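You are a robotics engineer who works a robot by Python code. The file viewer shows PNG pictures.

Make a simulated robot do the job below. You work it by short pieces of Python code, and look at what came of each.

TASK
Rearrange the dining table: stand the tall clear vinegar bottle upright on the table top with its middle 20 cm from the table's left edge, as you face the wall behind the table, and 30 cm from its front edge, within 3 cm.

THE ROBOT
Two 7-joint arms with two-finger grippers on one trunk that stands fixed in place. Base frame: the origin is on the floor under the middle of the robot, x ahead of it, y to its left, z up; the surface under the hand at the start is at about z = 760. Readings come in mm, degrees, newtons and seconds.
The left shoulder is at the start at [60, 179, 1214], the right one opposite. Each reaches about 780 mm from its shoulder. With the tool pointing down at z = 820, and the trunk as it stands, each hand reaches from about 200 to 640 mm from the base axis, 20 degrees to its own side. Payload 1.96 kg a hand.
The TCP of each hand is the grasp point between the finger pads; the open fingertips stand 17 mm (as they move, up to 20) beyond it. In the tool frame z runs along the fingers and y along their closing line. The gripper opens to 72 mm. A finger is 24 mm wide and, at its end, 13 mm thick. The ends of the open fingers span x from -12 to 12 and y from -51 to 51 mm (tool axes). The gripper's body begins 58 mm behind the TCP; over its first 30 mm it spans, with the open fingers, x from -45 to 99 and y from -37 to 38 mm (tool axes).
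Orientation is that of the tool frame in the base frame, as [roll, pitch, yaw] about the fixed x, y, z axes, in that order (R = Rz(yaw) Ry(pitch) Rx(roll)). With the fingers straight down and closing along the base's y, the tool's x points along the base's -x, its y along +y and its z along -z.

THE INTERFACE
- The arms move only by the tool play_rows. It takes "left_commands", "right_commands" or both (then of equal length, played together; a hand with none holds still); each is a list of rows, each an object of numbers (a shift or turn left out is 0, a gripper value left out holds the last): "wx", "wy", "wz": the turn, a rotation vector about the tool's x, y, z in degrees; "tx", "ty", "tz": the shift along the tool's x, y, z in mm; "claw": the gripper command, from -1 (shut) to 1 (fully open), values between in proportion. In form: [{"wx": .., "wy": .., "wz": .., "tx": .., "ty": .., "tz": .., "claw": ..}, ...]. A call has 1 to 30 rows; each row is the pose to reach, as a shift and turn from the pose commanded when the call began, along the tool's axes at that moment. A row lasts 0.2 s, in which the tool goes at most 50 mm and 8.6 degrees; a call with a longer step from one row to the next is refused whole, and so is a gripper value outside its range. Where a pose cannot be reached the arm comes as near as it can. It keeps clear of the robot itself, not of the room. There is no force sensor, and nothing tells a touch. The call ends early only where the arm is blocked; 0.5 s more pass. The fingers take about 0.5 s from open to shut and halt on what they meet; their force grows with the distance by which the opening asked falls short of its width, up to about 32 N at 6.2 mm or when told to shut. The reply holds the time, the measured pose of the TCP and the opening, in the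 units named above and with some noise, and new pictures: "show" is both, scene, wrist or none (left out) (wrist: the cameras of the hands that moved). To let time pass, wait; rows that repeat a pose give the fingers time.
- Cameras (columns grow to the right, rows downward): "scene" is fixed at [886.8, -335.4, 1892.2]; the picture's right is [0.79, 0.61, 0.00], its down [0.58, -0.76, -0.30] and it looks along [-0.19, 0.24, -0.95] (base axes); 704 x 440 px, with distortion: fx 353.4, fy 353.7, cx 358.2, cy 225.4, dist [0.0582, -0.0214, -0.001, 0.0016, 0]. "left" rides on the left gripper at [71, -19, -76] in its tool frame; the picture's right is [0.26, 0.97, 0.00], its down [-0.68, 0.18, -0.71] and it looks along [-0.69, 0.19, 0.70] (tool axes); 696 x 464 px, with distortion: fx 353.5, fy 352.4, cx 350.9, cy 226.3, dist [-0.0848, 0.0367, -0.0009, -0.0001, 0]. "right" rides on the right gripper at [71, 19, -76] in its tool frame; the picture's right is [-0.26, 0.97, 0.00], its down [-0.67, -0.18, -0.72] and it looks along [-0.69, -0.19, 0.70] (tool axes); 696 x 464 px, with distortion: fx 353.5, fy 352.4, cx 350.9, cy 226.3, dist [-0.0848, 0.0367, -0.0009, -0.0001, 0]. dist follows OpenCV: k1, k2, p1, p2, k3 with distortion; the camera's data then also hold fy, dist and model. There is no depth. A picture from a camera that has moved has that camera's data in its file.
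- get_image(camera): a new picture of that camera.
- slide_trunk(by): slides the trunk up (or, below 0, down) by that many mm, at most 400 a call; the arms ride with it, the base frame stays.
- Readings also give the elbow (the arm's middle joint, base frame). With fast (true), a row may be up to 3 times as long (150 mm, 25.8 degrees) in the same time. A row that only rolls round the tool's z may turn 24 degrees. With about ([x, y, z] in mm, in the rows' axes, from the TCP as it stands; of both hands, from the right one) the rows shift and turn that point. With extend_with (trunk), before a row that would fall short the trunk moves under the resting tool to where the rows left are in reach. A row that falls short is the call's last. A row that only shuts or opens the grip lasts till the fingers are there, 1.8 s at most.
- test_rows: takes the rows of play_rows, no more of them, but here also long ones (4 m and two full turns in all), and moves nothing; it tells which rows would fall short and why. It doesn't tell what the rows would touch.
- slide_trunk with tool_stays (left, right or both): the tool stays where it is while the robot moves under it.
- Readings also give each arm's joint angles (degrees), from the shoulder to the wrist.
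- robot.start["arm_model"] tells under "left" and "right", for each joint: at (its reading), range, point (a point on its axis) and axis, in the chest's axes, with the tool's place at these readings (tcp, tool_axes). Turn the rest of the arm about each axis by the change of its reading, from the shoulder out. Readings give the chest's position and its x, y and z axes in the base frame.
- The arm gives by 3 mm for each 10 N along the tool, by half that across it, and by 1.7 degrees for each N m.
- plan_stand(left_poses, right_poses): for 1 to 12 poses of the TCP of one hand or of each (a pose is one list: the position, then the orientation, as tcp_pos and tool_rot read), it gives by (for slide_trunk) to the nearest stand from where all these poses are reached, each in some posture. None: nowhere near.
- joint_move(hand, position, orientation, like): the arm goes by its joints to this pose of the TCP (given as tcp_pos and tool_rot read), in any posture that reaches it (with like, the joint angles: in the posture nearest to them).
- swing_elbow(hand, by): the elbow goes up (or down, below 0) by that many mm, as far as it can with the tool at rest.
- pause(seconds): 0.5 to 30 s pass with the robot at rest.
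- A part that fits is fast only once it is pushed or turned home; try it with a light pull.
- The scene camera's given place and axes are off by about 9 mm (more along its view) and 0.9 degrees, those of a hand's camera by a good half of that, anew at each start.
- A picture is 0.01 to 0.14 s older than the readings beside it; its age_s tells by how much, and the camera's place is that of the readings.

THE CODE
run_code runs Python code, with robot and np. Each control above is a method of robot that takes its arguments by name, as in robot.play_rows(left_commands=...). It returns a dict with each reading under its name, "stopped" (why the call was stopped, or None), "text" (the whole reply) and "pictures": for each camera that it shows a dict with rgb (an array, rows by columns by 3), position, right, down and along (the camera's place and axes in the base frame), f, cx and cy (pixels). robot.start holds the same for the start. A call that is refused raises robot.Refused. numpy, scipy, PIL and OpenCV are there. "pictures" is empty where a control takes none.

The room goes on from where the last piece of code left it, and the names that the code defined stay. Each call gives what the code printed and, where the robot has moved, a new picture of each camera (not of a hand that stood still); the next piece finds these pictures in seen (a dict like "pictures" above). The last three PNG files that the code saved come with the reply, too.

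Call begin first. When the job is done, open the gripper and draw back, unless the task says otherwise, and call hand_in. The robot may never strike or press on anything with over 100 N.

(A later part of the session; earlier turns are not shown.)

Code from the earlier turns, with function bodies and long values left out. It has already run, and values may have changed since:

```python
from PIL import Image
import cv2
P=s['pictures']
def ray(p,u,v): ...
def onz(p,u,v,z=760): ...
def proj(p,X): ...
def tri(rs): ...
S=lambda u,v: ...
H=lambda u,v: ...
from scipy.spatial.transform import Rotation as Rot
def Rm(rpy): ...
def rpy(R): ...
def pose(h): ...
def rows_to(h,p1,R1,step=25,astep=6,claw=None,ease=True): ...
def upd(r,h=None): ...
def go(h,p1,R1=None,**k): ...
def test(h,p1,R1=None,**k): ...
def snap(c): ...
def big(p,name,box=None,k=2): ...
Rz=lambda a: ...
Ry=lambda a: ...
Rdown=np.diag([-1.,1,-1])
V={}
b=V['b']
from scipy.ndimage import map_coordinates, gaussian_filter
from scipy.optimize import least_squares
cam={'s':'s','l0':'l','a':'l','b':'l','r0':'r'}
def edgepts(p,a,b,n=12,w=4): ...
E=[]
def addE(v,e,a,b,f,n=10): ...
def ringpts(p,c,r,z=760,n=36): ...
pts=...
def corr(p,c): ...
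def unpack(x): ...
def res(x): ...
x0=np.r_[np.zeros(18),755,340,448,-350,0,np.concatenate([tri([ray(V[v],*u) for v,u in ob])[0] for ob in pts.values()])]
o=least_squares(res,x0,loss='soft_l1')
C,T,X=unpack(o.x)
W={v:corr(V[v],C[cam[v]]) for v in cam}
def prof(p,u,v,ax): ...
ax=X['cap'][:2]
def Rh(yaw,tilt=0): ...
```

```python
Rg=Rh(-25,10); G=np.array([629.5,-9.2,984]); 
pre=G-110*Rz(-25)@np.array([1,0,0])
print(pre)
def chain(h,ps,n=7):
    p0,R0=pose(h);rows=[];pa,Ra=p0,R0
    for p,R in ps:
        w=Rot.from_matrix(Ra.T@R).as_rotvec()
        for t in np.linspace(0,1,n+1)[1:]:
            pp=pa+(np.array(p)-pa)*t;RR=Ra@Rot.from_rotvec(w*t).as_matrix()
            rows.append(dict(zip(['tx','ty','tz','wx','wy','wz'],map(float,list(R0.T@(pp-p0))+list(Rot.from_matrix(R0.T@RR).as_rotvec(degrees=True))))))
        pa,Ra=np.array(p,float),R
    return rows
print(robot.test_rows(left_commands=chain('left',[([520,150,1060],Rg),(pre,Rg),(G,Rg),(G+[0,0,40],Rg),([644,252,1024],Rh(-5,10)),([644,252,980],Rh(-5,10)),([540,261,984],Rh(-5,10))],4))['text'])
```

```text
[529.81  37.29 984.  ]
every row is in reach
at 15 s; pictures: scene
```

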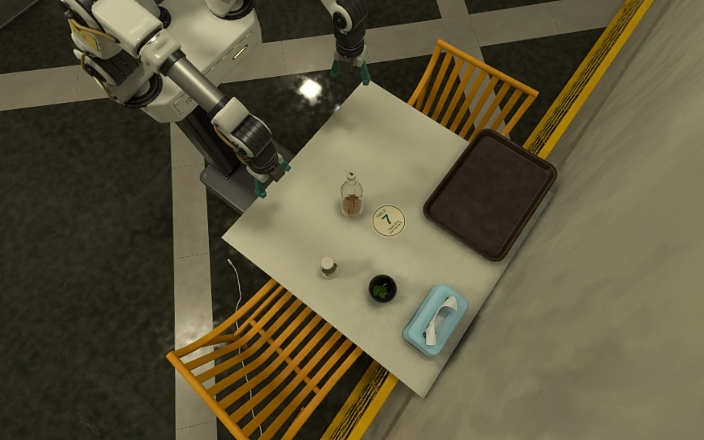

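```python
go('left',[520,150,1060],Rg)
go('left',pre,Rg)
V['c']=snap('left');V['c_r']=snap('right')
def mark(p,c,Xs,name,k=2):
    q=corr(p,C[c]);im=cv2.resize(p['rgb'],None,fx=k,fy=k,interpolation=cv2.INTER_CUBIC)
    for u in proj(q,np.array(Xs)): cv2.circle(im,(int((u[0]+.5)*k),int((u[1]+.5)*k)),3,(255,0,0),-1)
    Image.fromarray(im).save(name)
mark(V['c'],'l',[[629.5,-9.2,z] for z in (967,984,1016,1028)],'c.png')
```

```text
left [ 517.7  151.4 1061.5] [177.5  80.3 152.2] 71.9 [  90.7  120.4   74.6  128.7   16.6  -22.9 -139.8] elbow [  94.   406.6 1068.2] stopped None
left [531.2  36.5 982.5] [-180.    80.1  155.4] 71.9 [  72.4  134.6   68.7  116.7  -19.1  -30.  -118.1] elbow [ 146.4  344.5 1014.8] stopped None
at 23 s; pictures: scene, left, c.png
```

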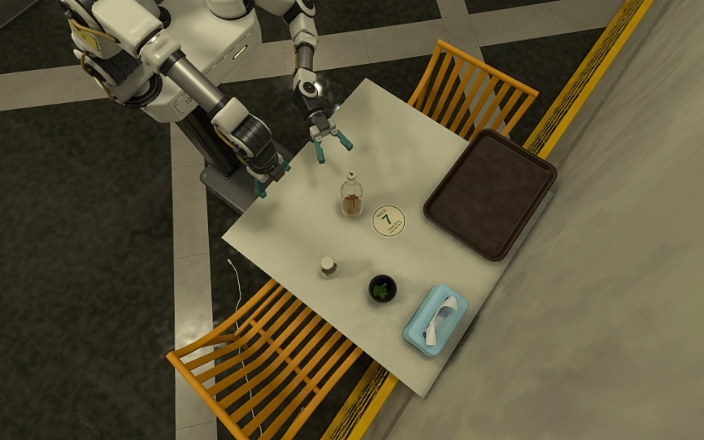

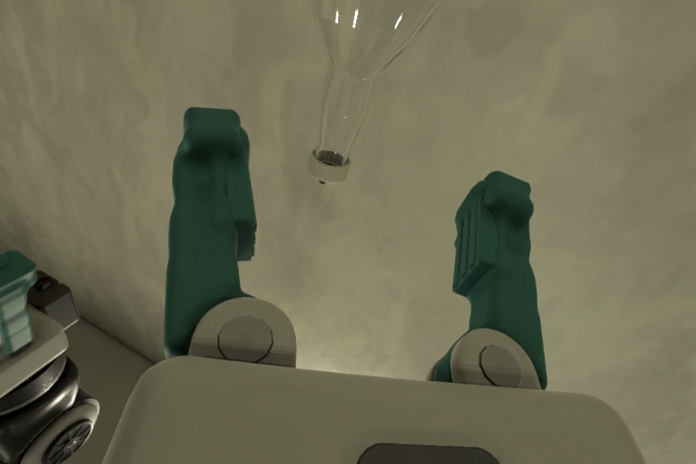

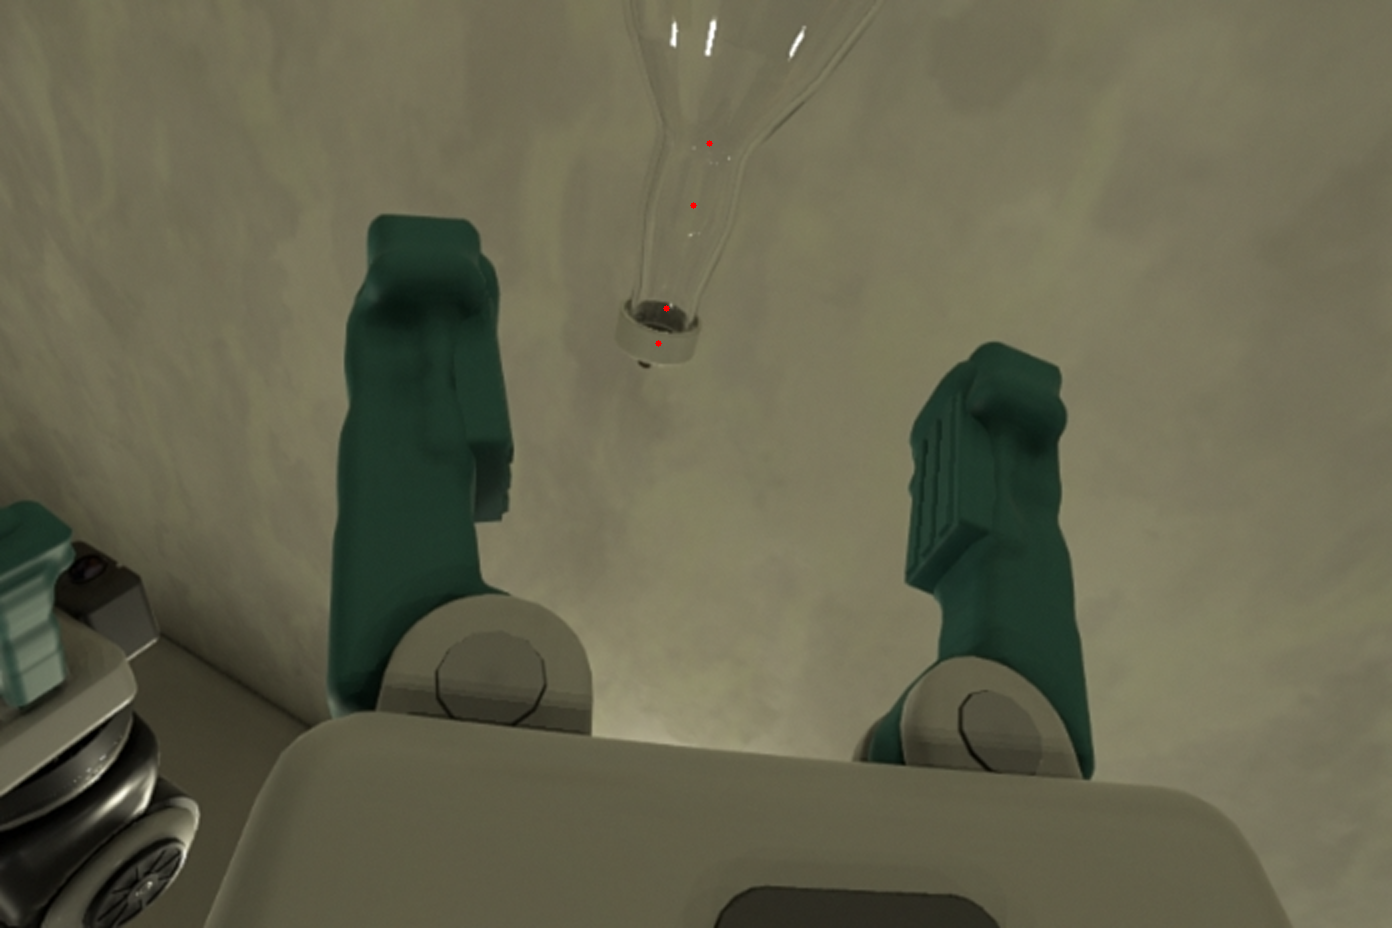

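```python
go('left',G-45*Rz(-25)@np.array([1,0,0]),Rg,step=15)
V['d']=snap('left')
mark(V['d'],'l',[[629.5,-9.2,z] for z in (967,984,1016,1028)],'d.png')
go('left',G,Rg,step=10)
V['e']=snap('left');V['e_r']=snap('right')
mark(V['e'],'l',[[629.5,-9.2,z] for z in (967,984,1016,1028)],'e.png')
big(V['e_r'],'r.png')
```

```text
left [589.5   9.6 984.8] [-179.2   80.1  155.6] 71.9 [  53.4  129.4   79.9  102.8  -19.   -29.4 -109. ] elbow [ 208.9  321.4 1039. ] stopped None
left [631.   -8.7 984.1] [179.4  79.5 154.7] 71.9 [ 41.2 123.2  83.8  91.4 -19.9 -29.  -99.9] elbow [ 250.7  301.3 1062.7] stopped None
at 26 s; pictures: scene, left, d.png, e.png, r.png
```

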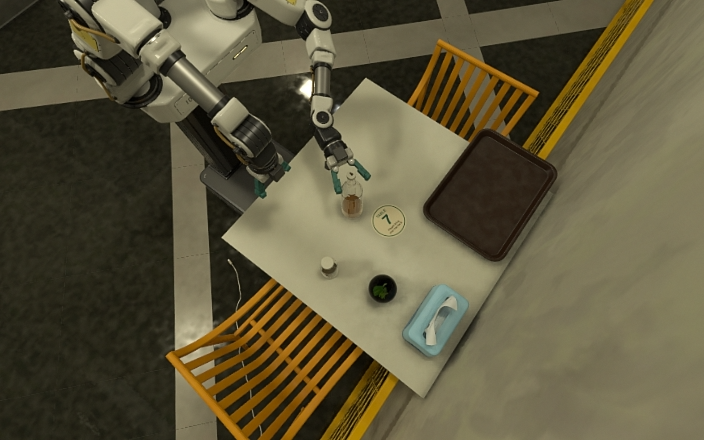

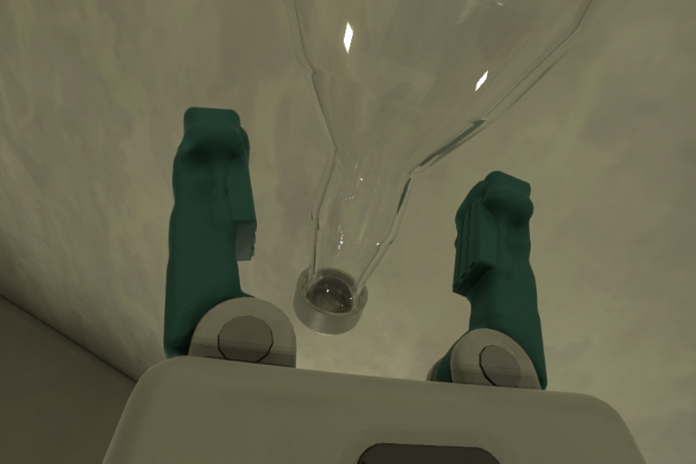

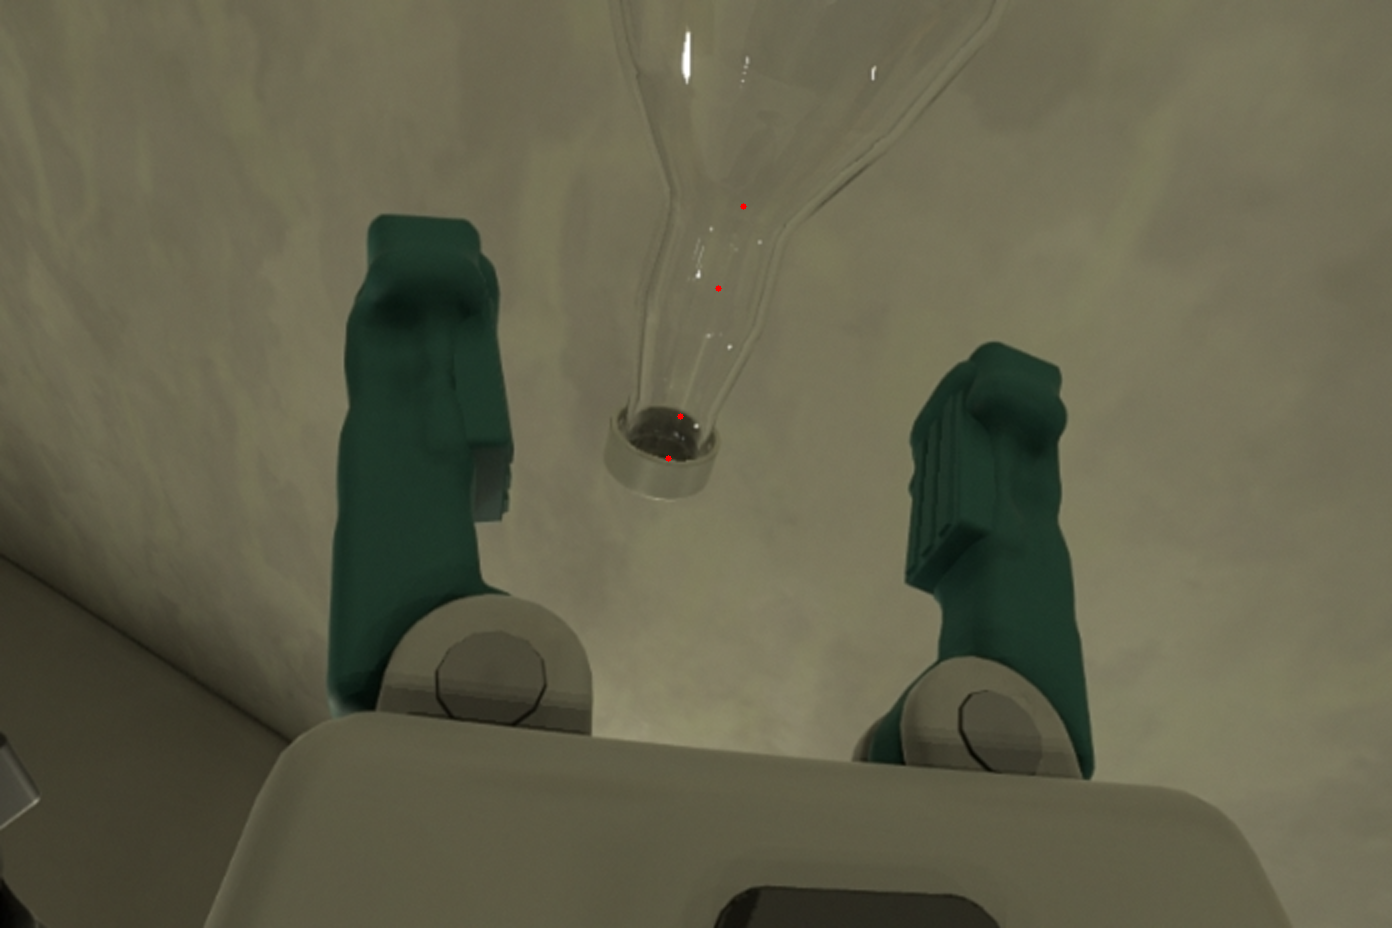

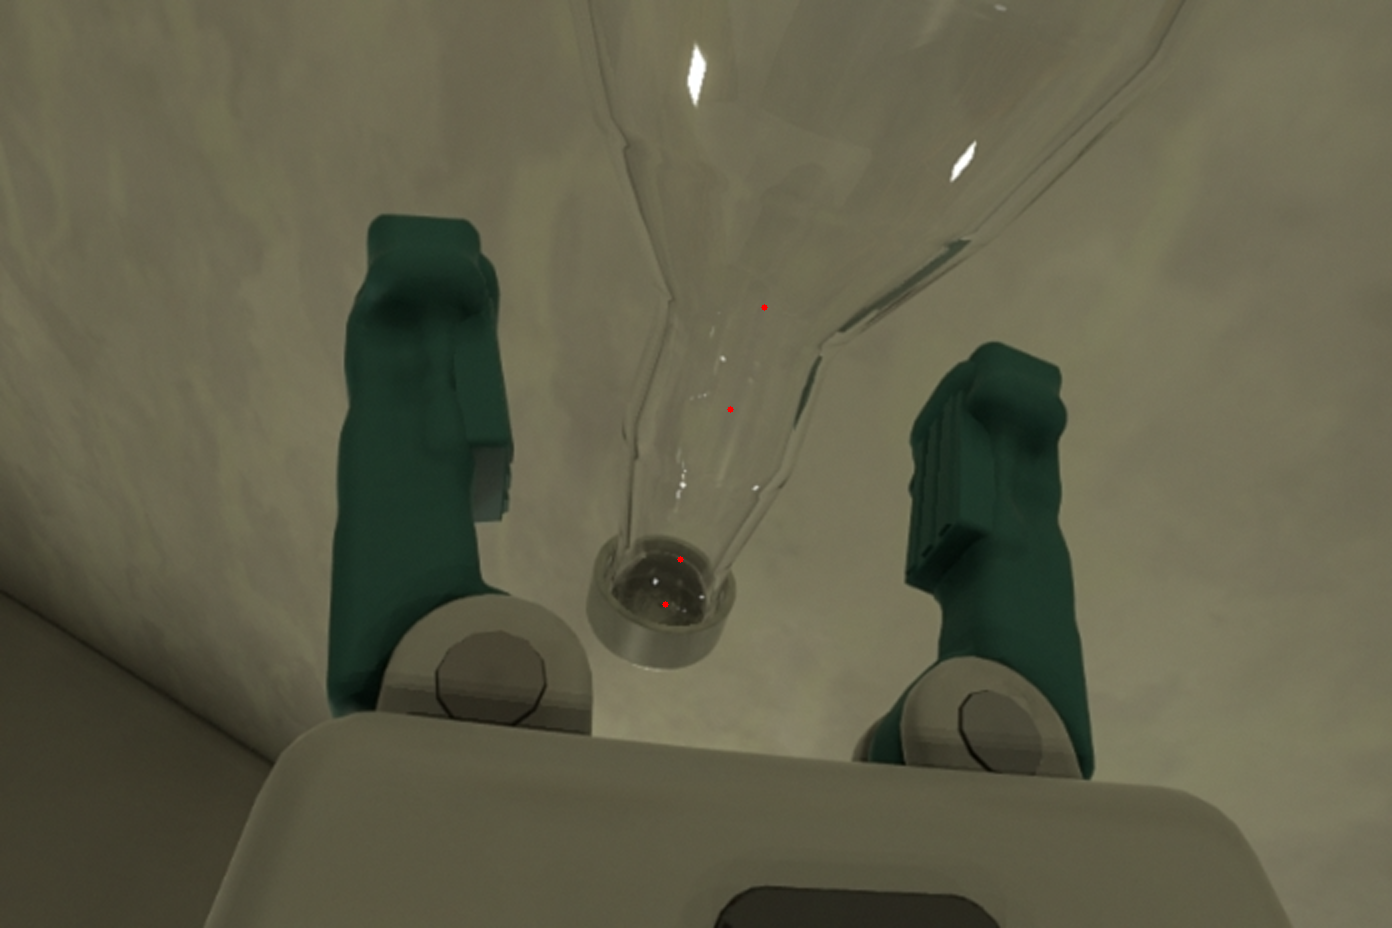

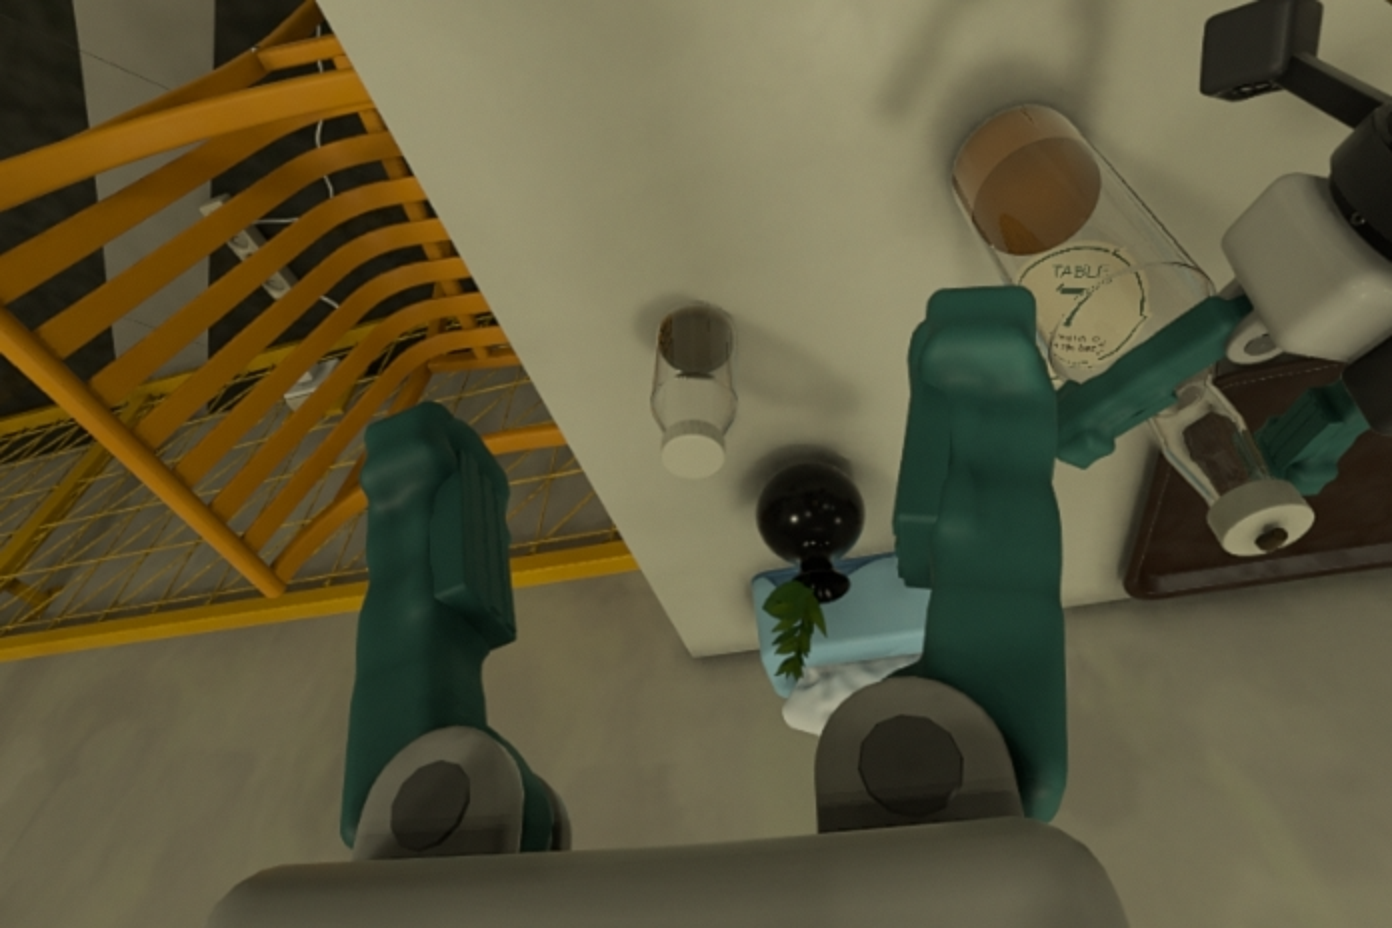

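```python
W.update({v:corr(V[v],C['l']) for v in 'cde'})
Xc,e_=tri([ray(W['c'],*H(660,316)),ray(W['d'],*H(666,432)),ray(W['e'],*H(663,584))]);print(Xc,e_)
Xb,e_=tri([ray(W['c'],*H(692,212)),ray(W['d'],*H(700,312)),ray(W['e'],*H(708,452))]);print(Xb,e_)
p,R=pose('left');print(R.T@(Xc-p),R.T@(Xb-p))
mark(V['e'],'l',[p+R@np.array([x,y,z]) for x in(-10,10) for y in (-36,36) for z in(-15,0,15)]+[p],'e.png')
```

```text
[ 622.7    -9.04 1016.47] [np.float64(0.7795500198823319), np.float64(0.47746080812002695), np.float64(0.33904679204778393)]
[615.41  -6.5  982.97] [np.float64(2.2982888556248673), np.float64(1.3471806311207941), np.float64(1.1032936551892378)]
[-30.49  -3.71 -13.17] [  3.85  -4.53 -14.63]
at 26 s; pictures: e.png
```

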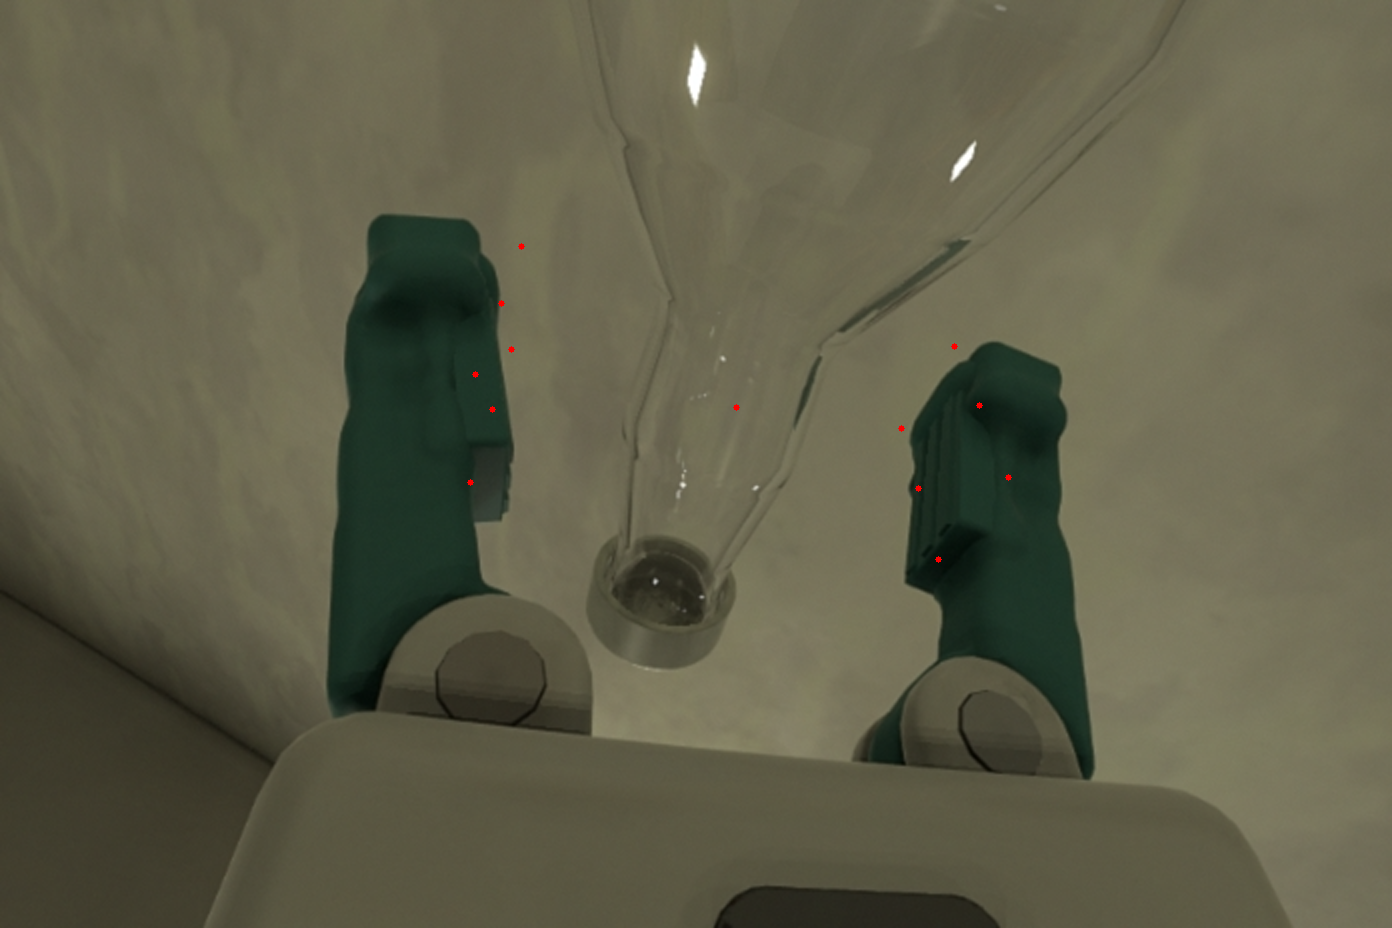

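```python
upd(robot.play_rows(left_commands=[dict(ty=-1.5,tz=-2),dict(ty=-2.5,tz=-4),dict(ty=-2.5,tz=-4)]),'left')
upd(robot.play_rows(left_commands=[dict(claw=c) for c in (0.6,0.3,0.1,-0.05,-0.05)]),'left')
big(snap('left'),'a.png')
upd(robot.play_rows(left_commands=[dict(claw=c) for c in (-0.17,-0.28,-0.4,-0.6,-1,-1)]),'left')
V['f']=snap('left');V['f_r']=snap('right');big(V['f'],'b.png');big(V['f_r'],'r.png')
Gact=pose('left')
```

```text
left [626.1 -10.  981.7] [179.4  79.5 154.7] 71.9 [ 41.9 123.4  83.2  92.6 -20.1 -29.8 -99.9] elbow [ 250.1  303.9 1064.5] stopped None
left [626.  -10.1 982.2] [-178.8   79.6  156.6] 34.0 [ 42.  123.6  83.3  92.7 -20.5 -29.6 -99.6] elbow [ 247.5  304.4 1058.6] stopped None
left [625.6  -7.4 984.6] [179.9  79.7 155.2] 21.9 [ 42.1 123.5  83.2  92.6 -20.7 -29.6 -99.6] elbow [ 247.5  304.4 1058.6] stopped None
at 32 s; pictures: scene, left, a.png, b.png, r.png
```

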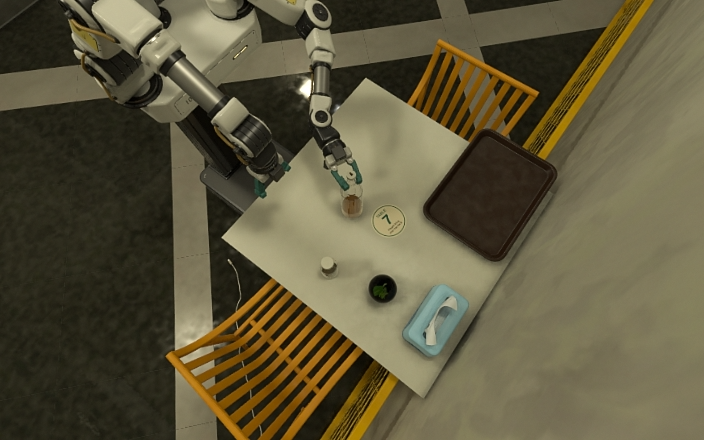

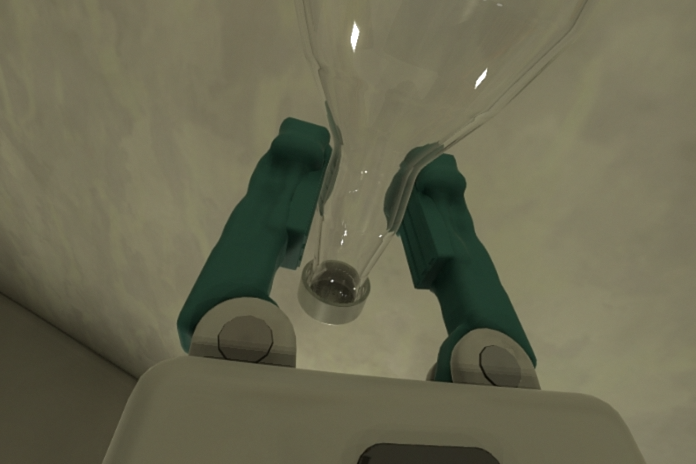

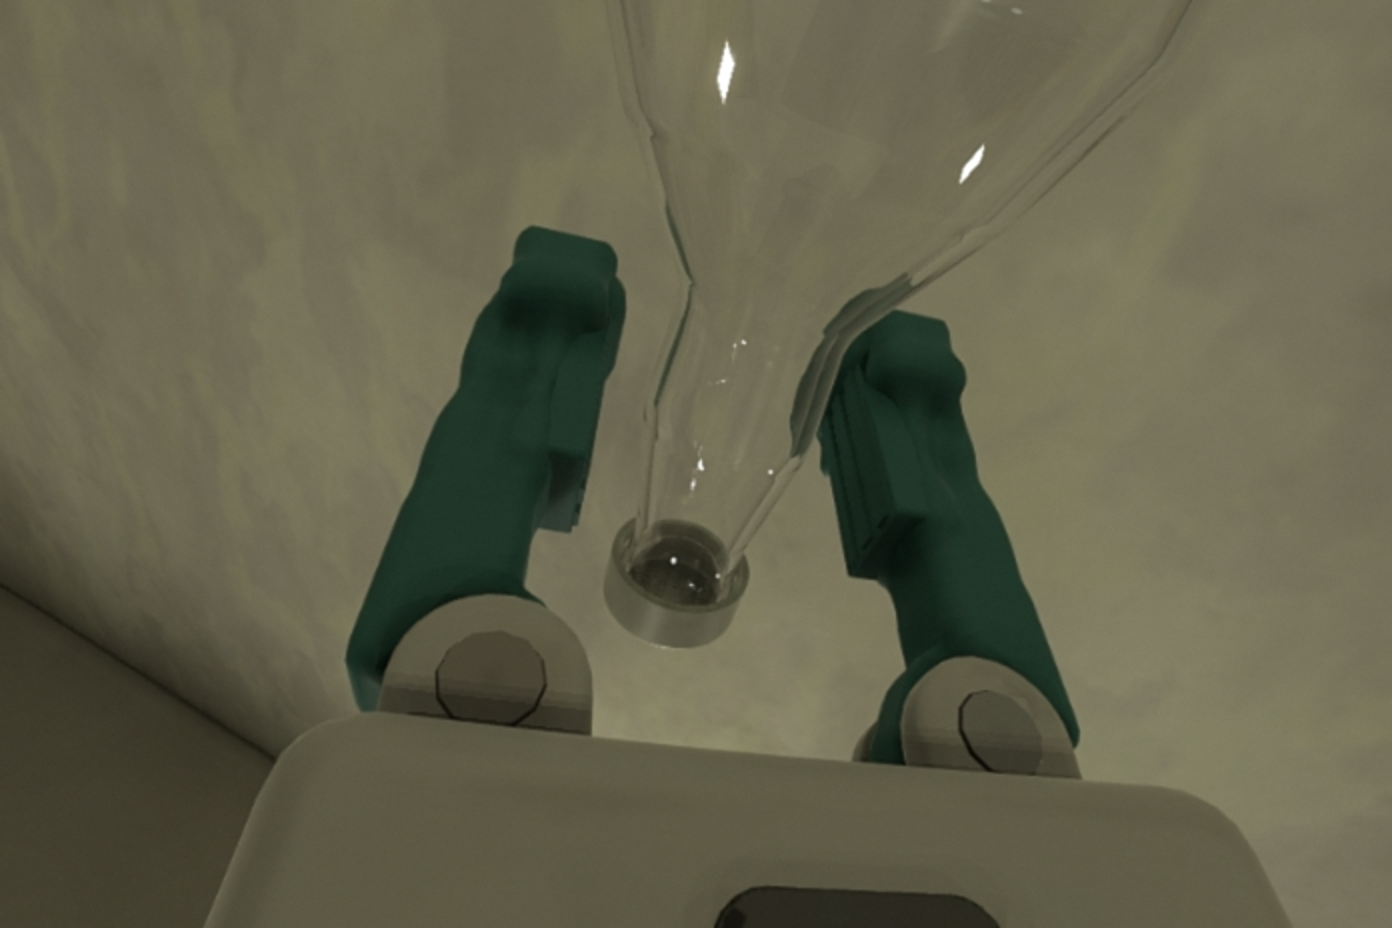

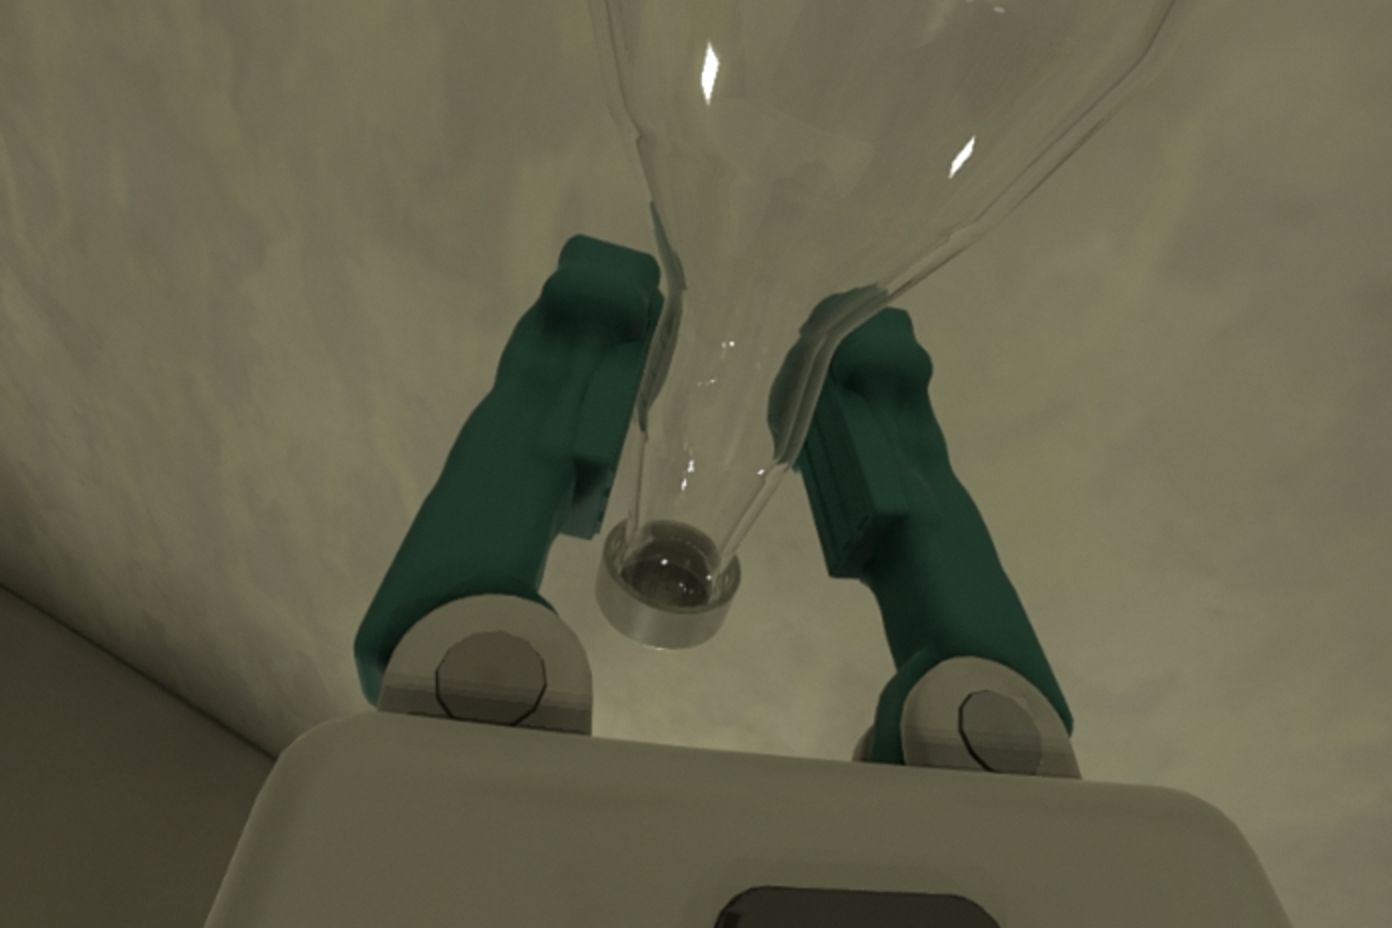

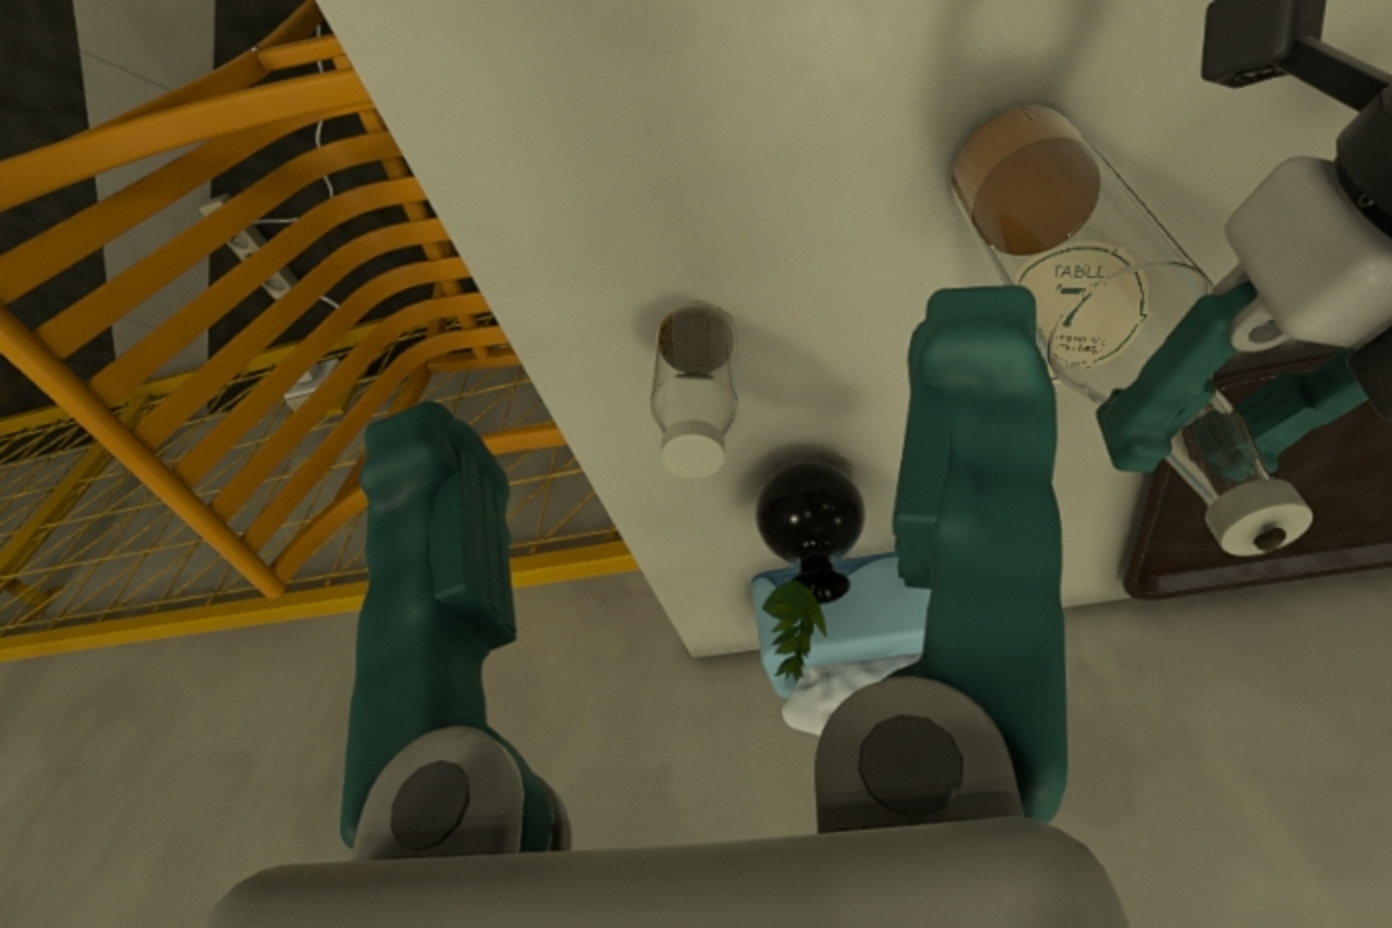

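```python
def shift(h,d,n=8,hold=0):
    p,R=pose(h);dp=R.T@np.array(d,float)
    rows=[dict(zip(['tx','ty','tz'],map(float,dp*(1-np.cos(np.pi*i/n))/2))) for i in range(1,n+1)]
    return upd(robot.play_rows(**{h+'_commands':rows+rows[-1:]*hold}),h)
shift('left',[0,0,25],8,3)
V['g']=snap('left');V['g_r']=snap('right');big(V['g'],'b.png');big(V['g_r'],'r.png')
```

```text
left [ 625.2   -8.9 1007.9] [179.9  79.7 155.2] 21.9 [  42.2  118.8   82.9   95.9  -15.5  -32.3 -100.2] elbow [ 259.   309.8 1080.3] stopped None
at 34 s; pictures: scene, left, b.png, r.png
```

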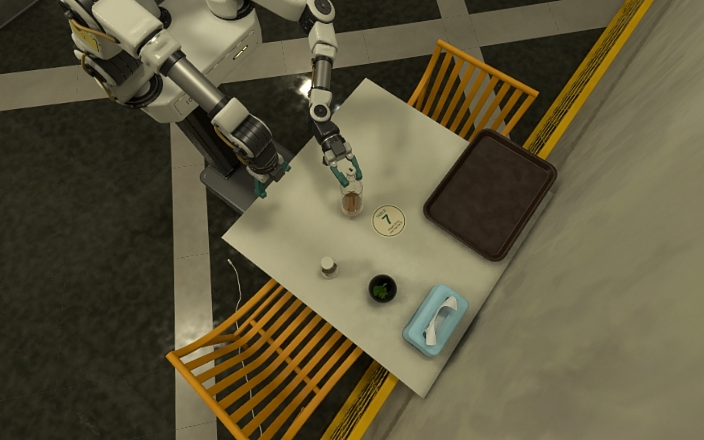

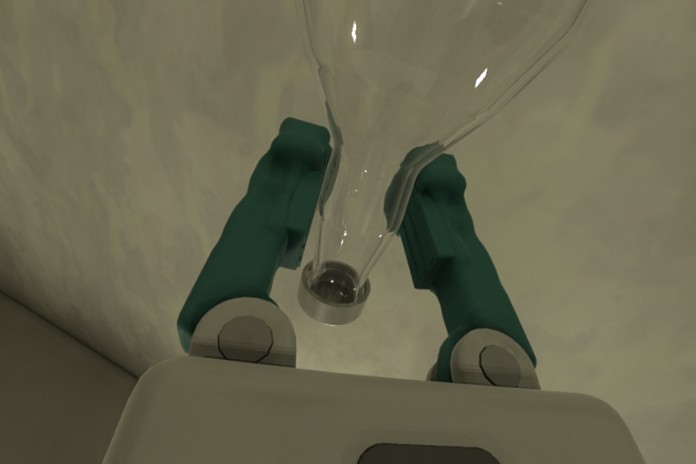

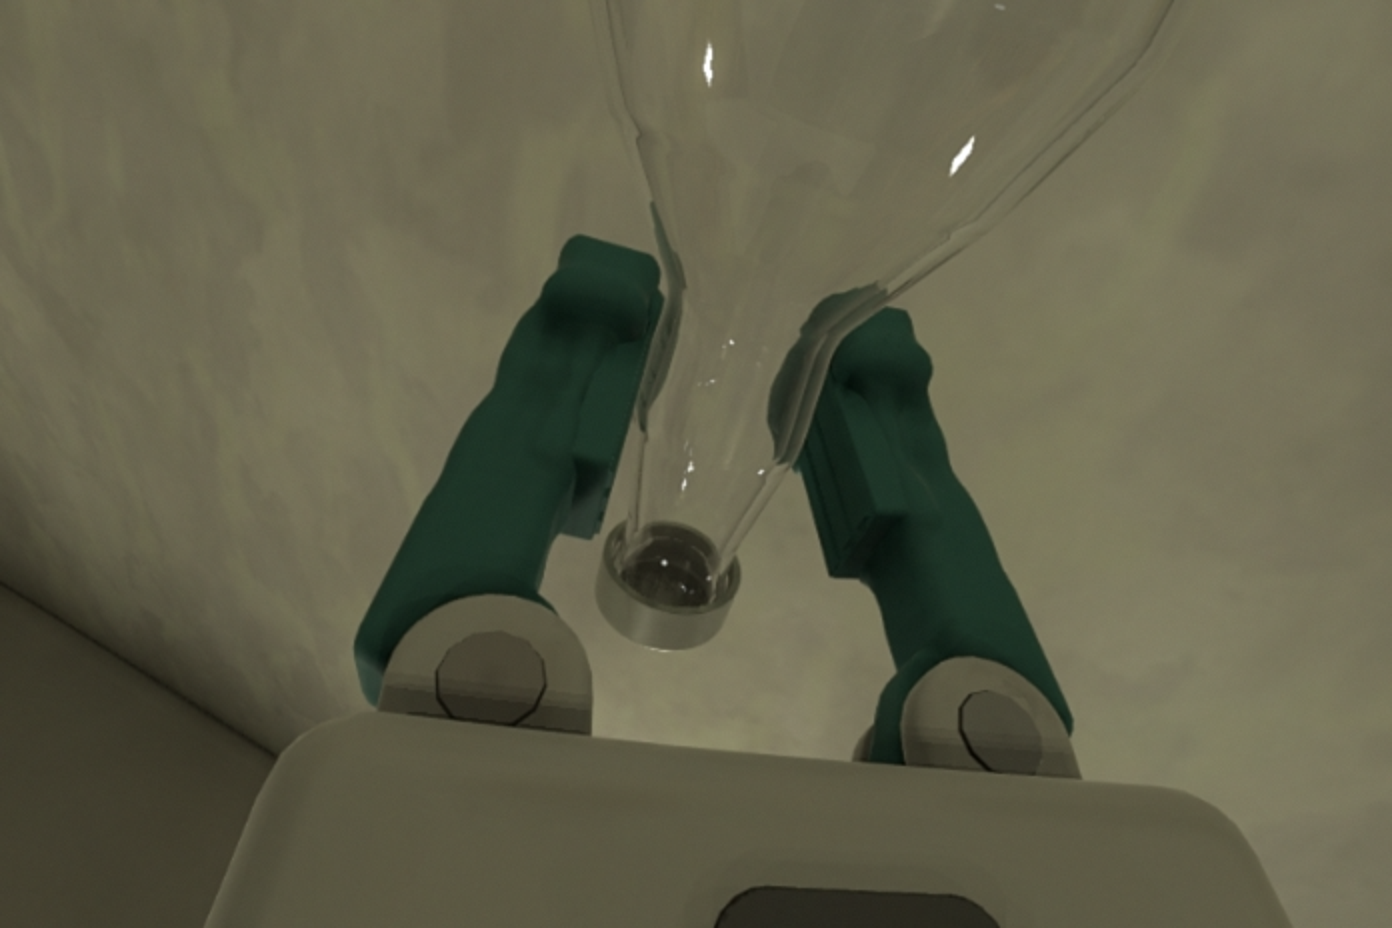

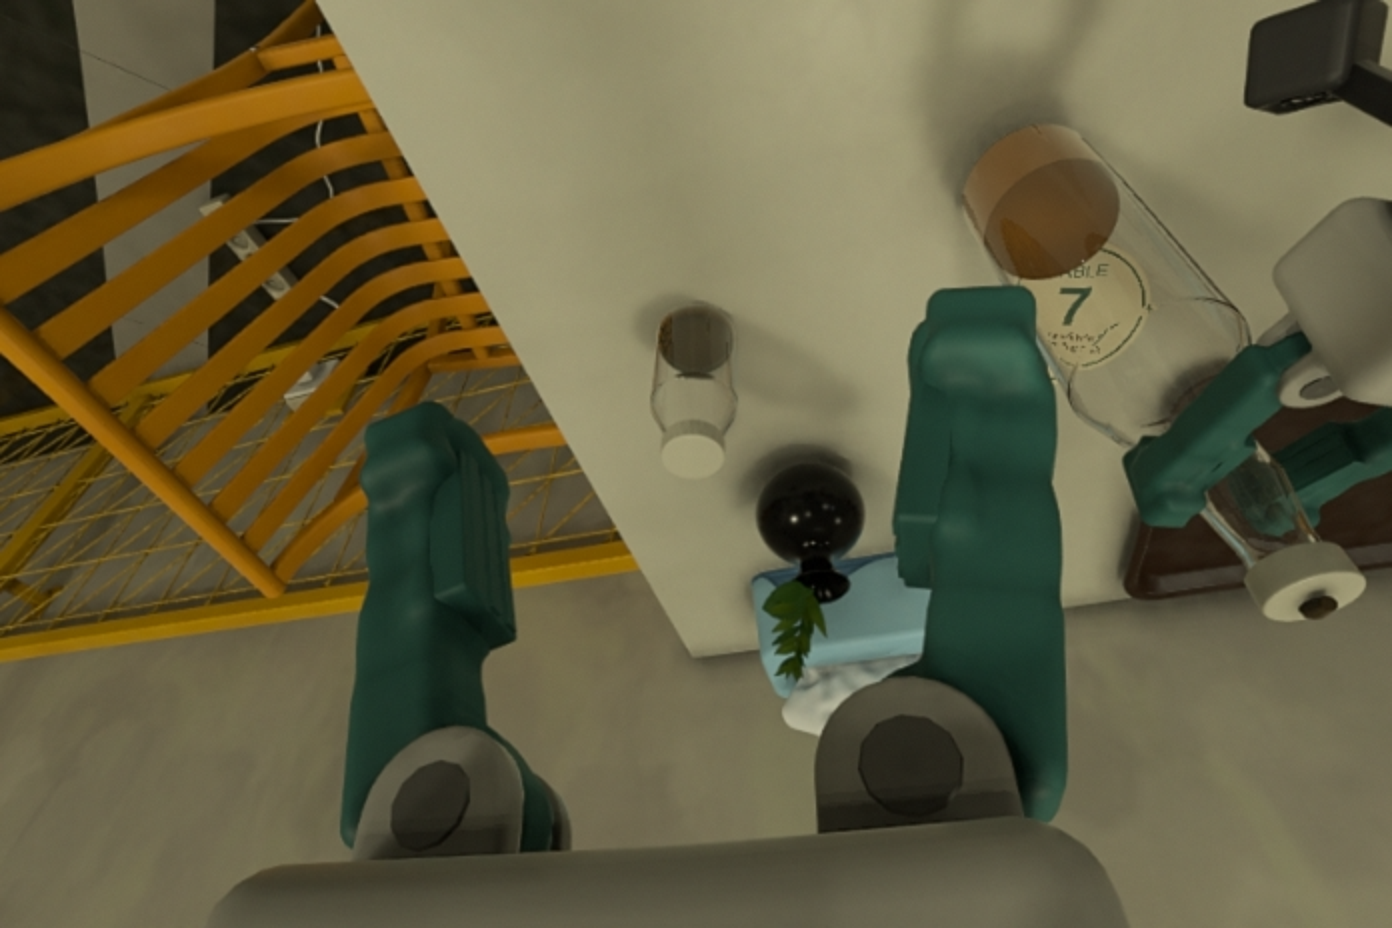

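```python
p,R=pose('left')
tgt=np.array([643,252,p[2]]);R1=Rz(15)@R
test('left',tgt,R1,step=14)
go('left',tgt,R1,step=14)
V['h']=snap('left');big(V['h'],'b.png')
```

```text
every row is in reach
left [ 643.9  252.9 1009.1] [-179.6   79.5  170.2] 21.9 [ 71.3 113.5  79.6  95.3 -13.6 -17.7 -98.3] elbow [ 169.9  400.1 1101. ] stopped None
at 41 s; pictures: scene, left, b.png
```

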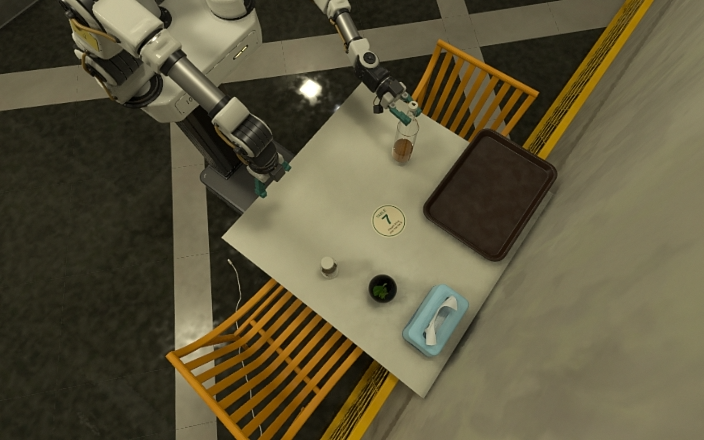

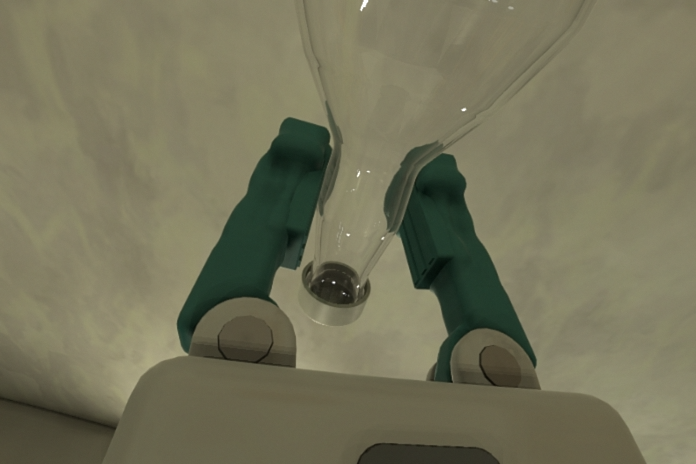

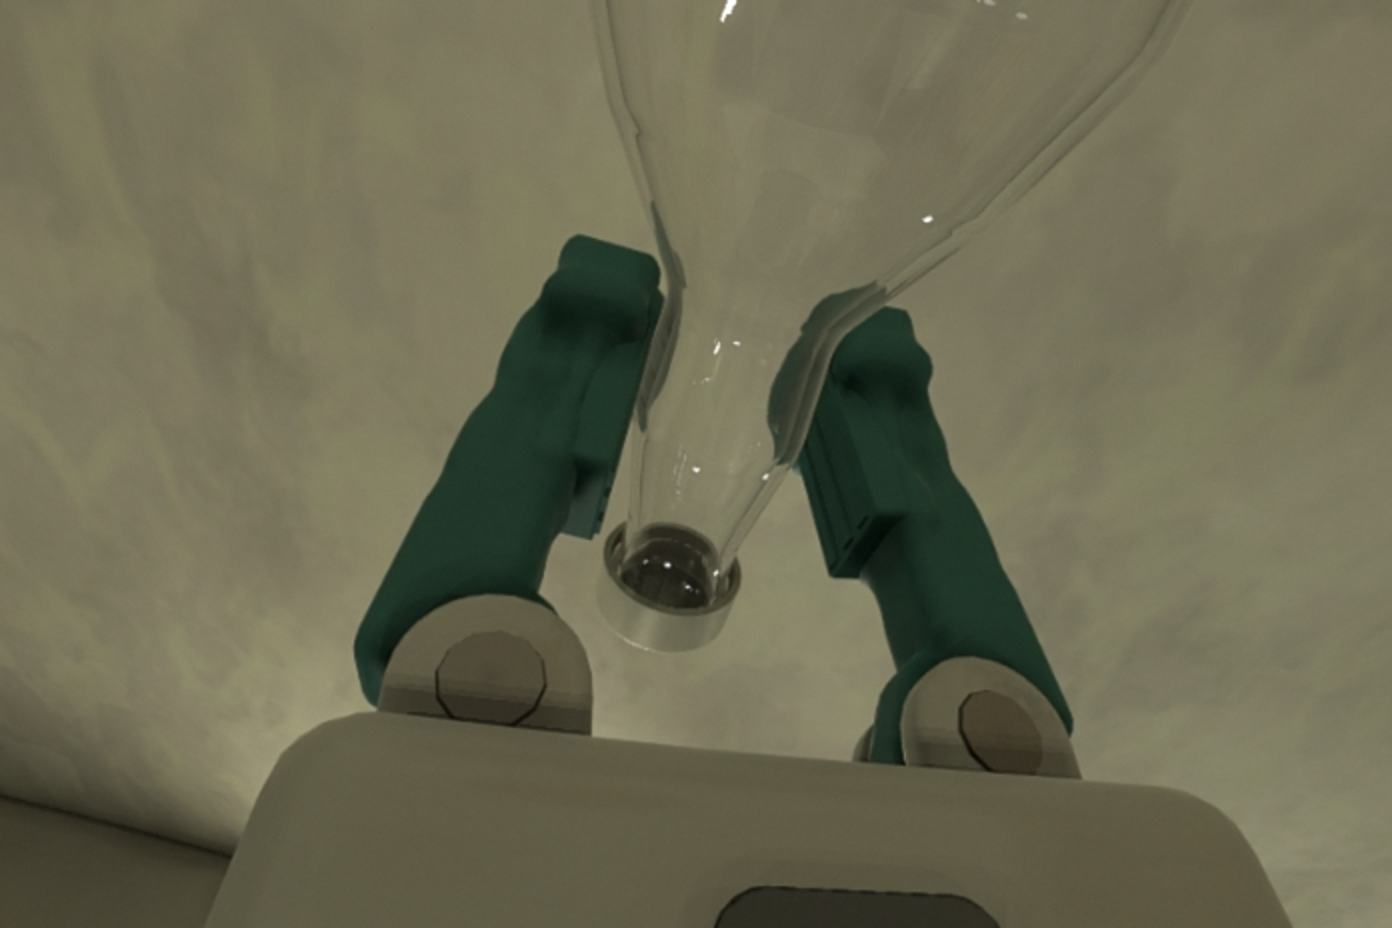

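```python
shift('left',[0,0,-19],8,1)
shift('left',[0,0,-7.5],8,2)
V['i']=snap('left');big(V['i'],'b.png');big(snap('scene'),'s.png',(340,60,480,200),7)
```

```text
left [643.7 252.8 989.8] [-179.8   79.4  170.1] 21.9 [ 71.2 117.3  79.8  93.  -17.3 -16.1 -98.3] elbow [ 169.6  394.2 1086.2] stopped None
left [643.4 251.7 983.9] [-179.7   79.5  170.3] 21.9 [ 70.9 118.5  80.   91.9 -18.4 -15.5 -98.3] elbow [ 166.7  390.7 1082.9] stopped None
at 45 s; pictures: scene, left, b.png, s.png
```

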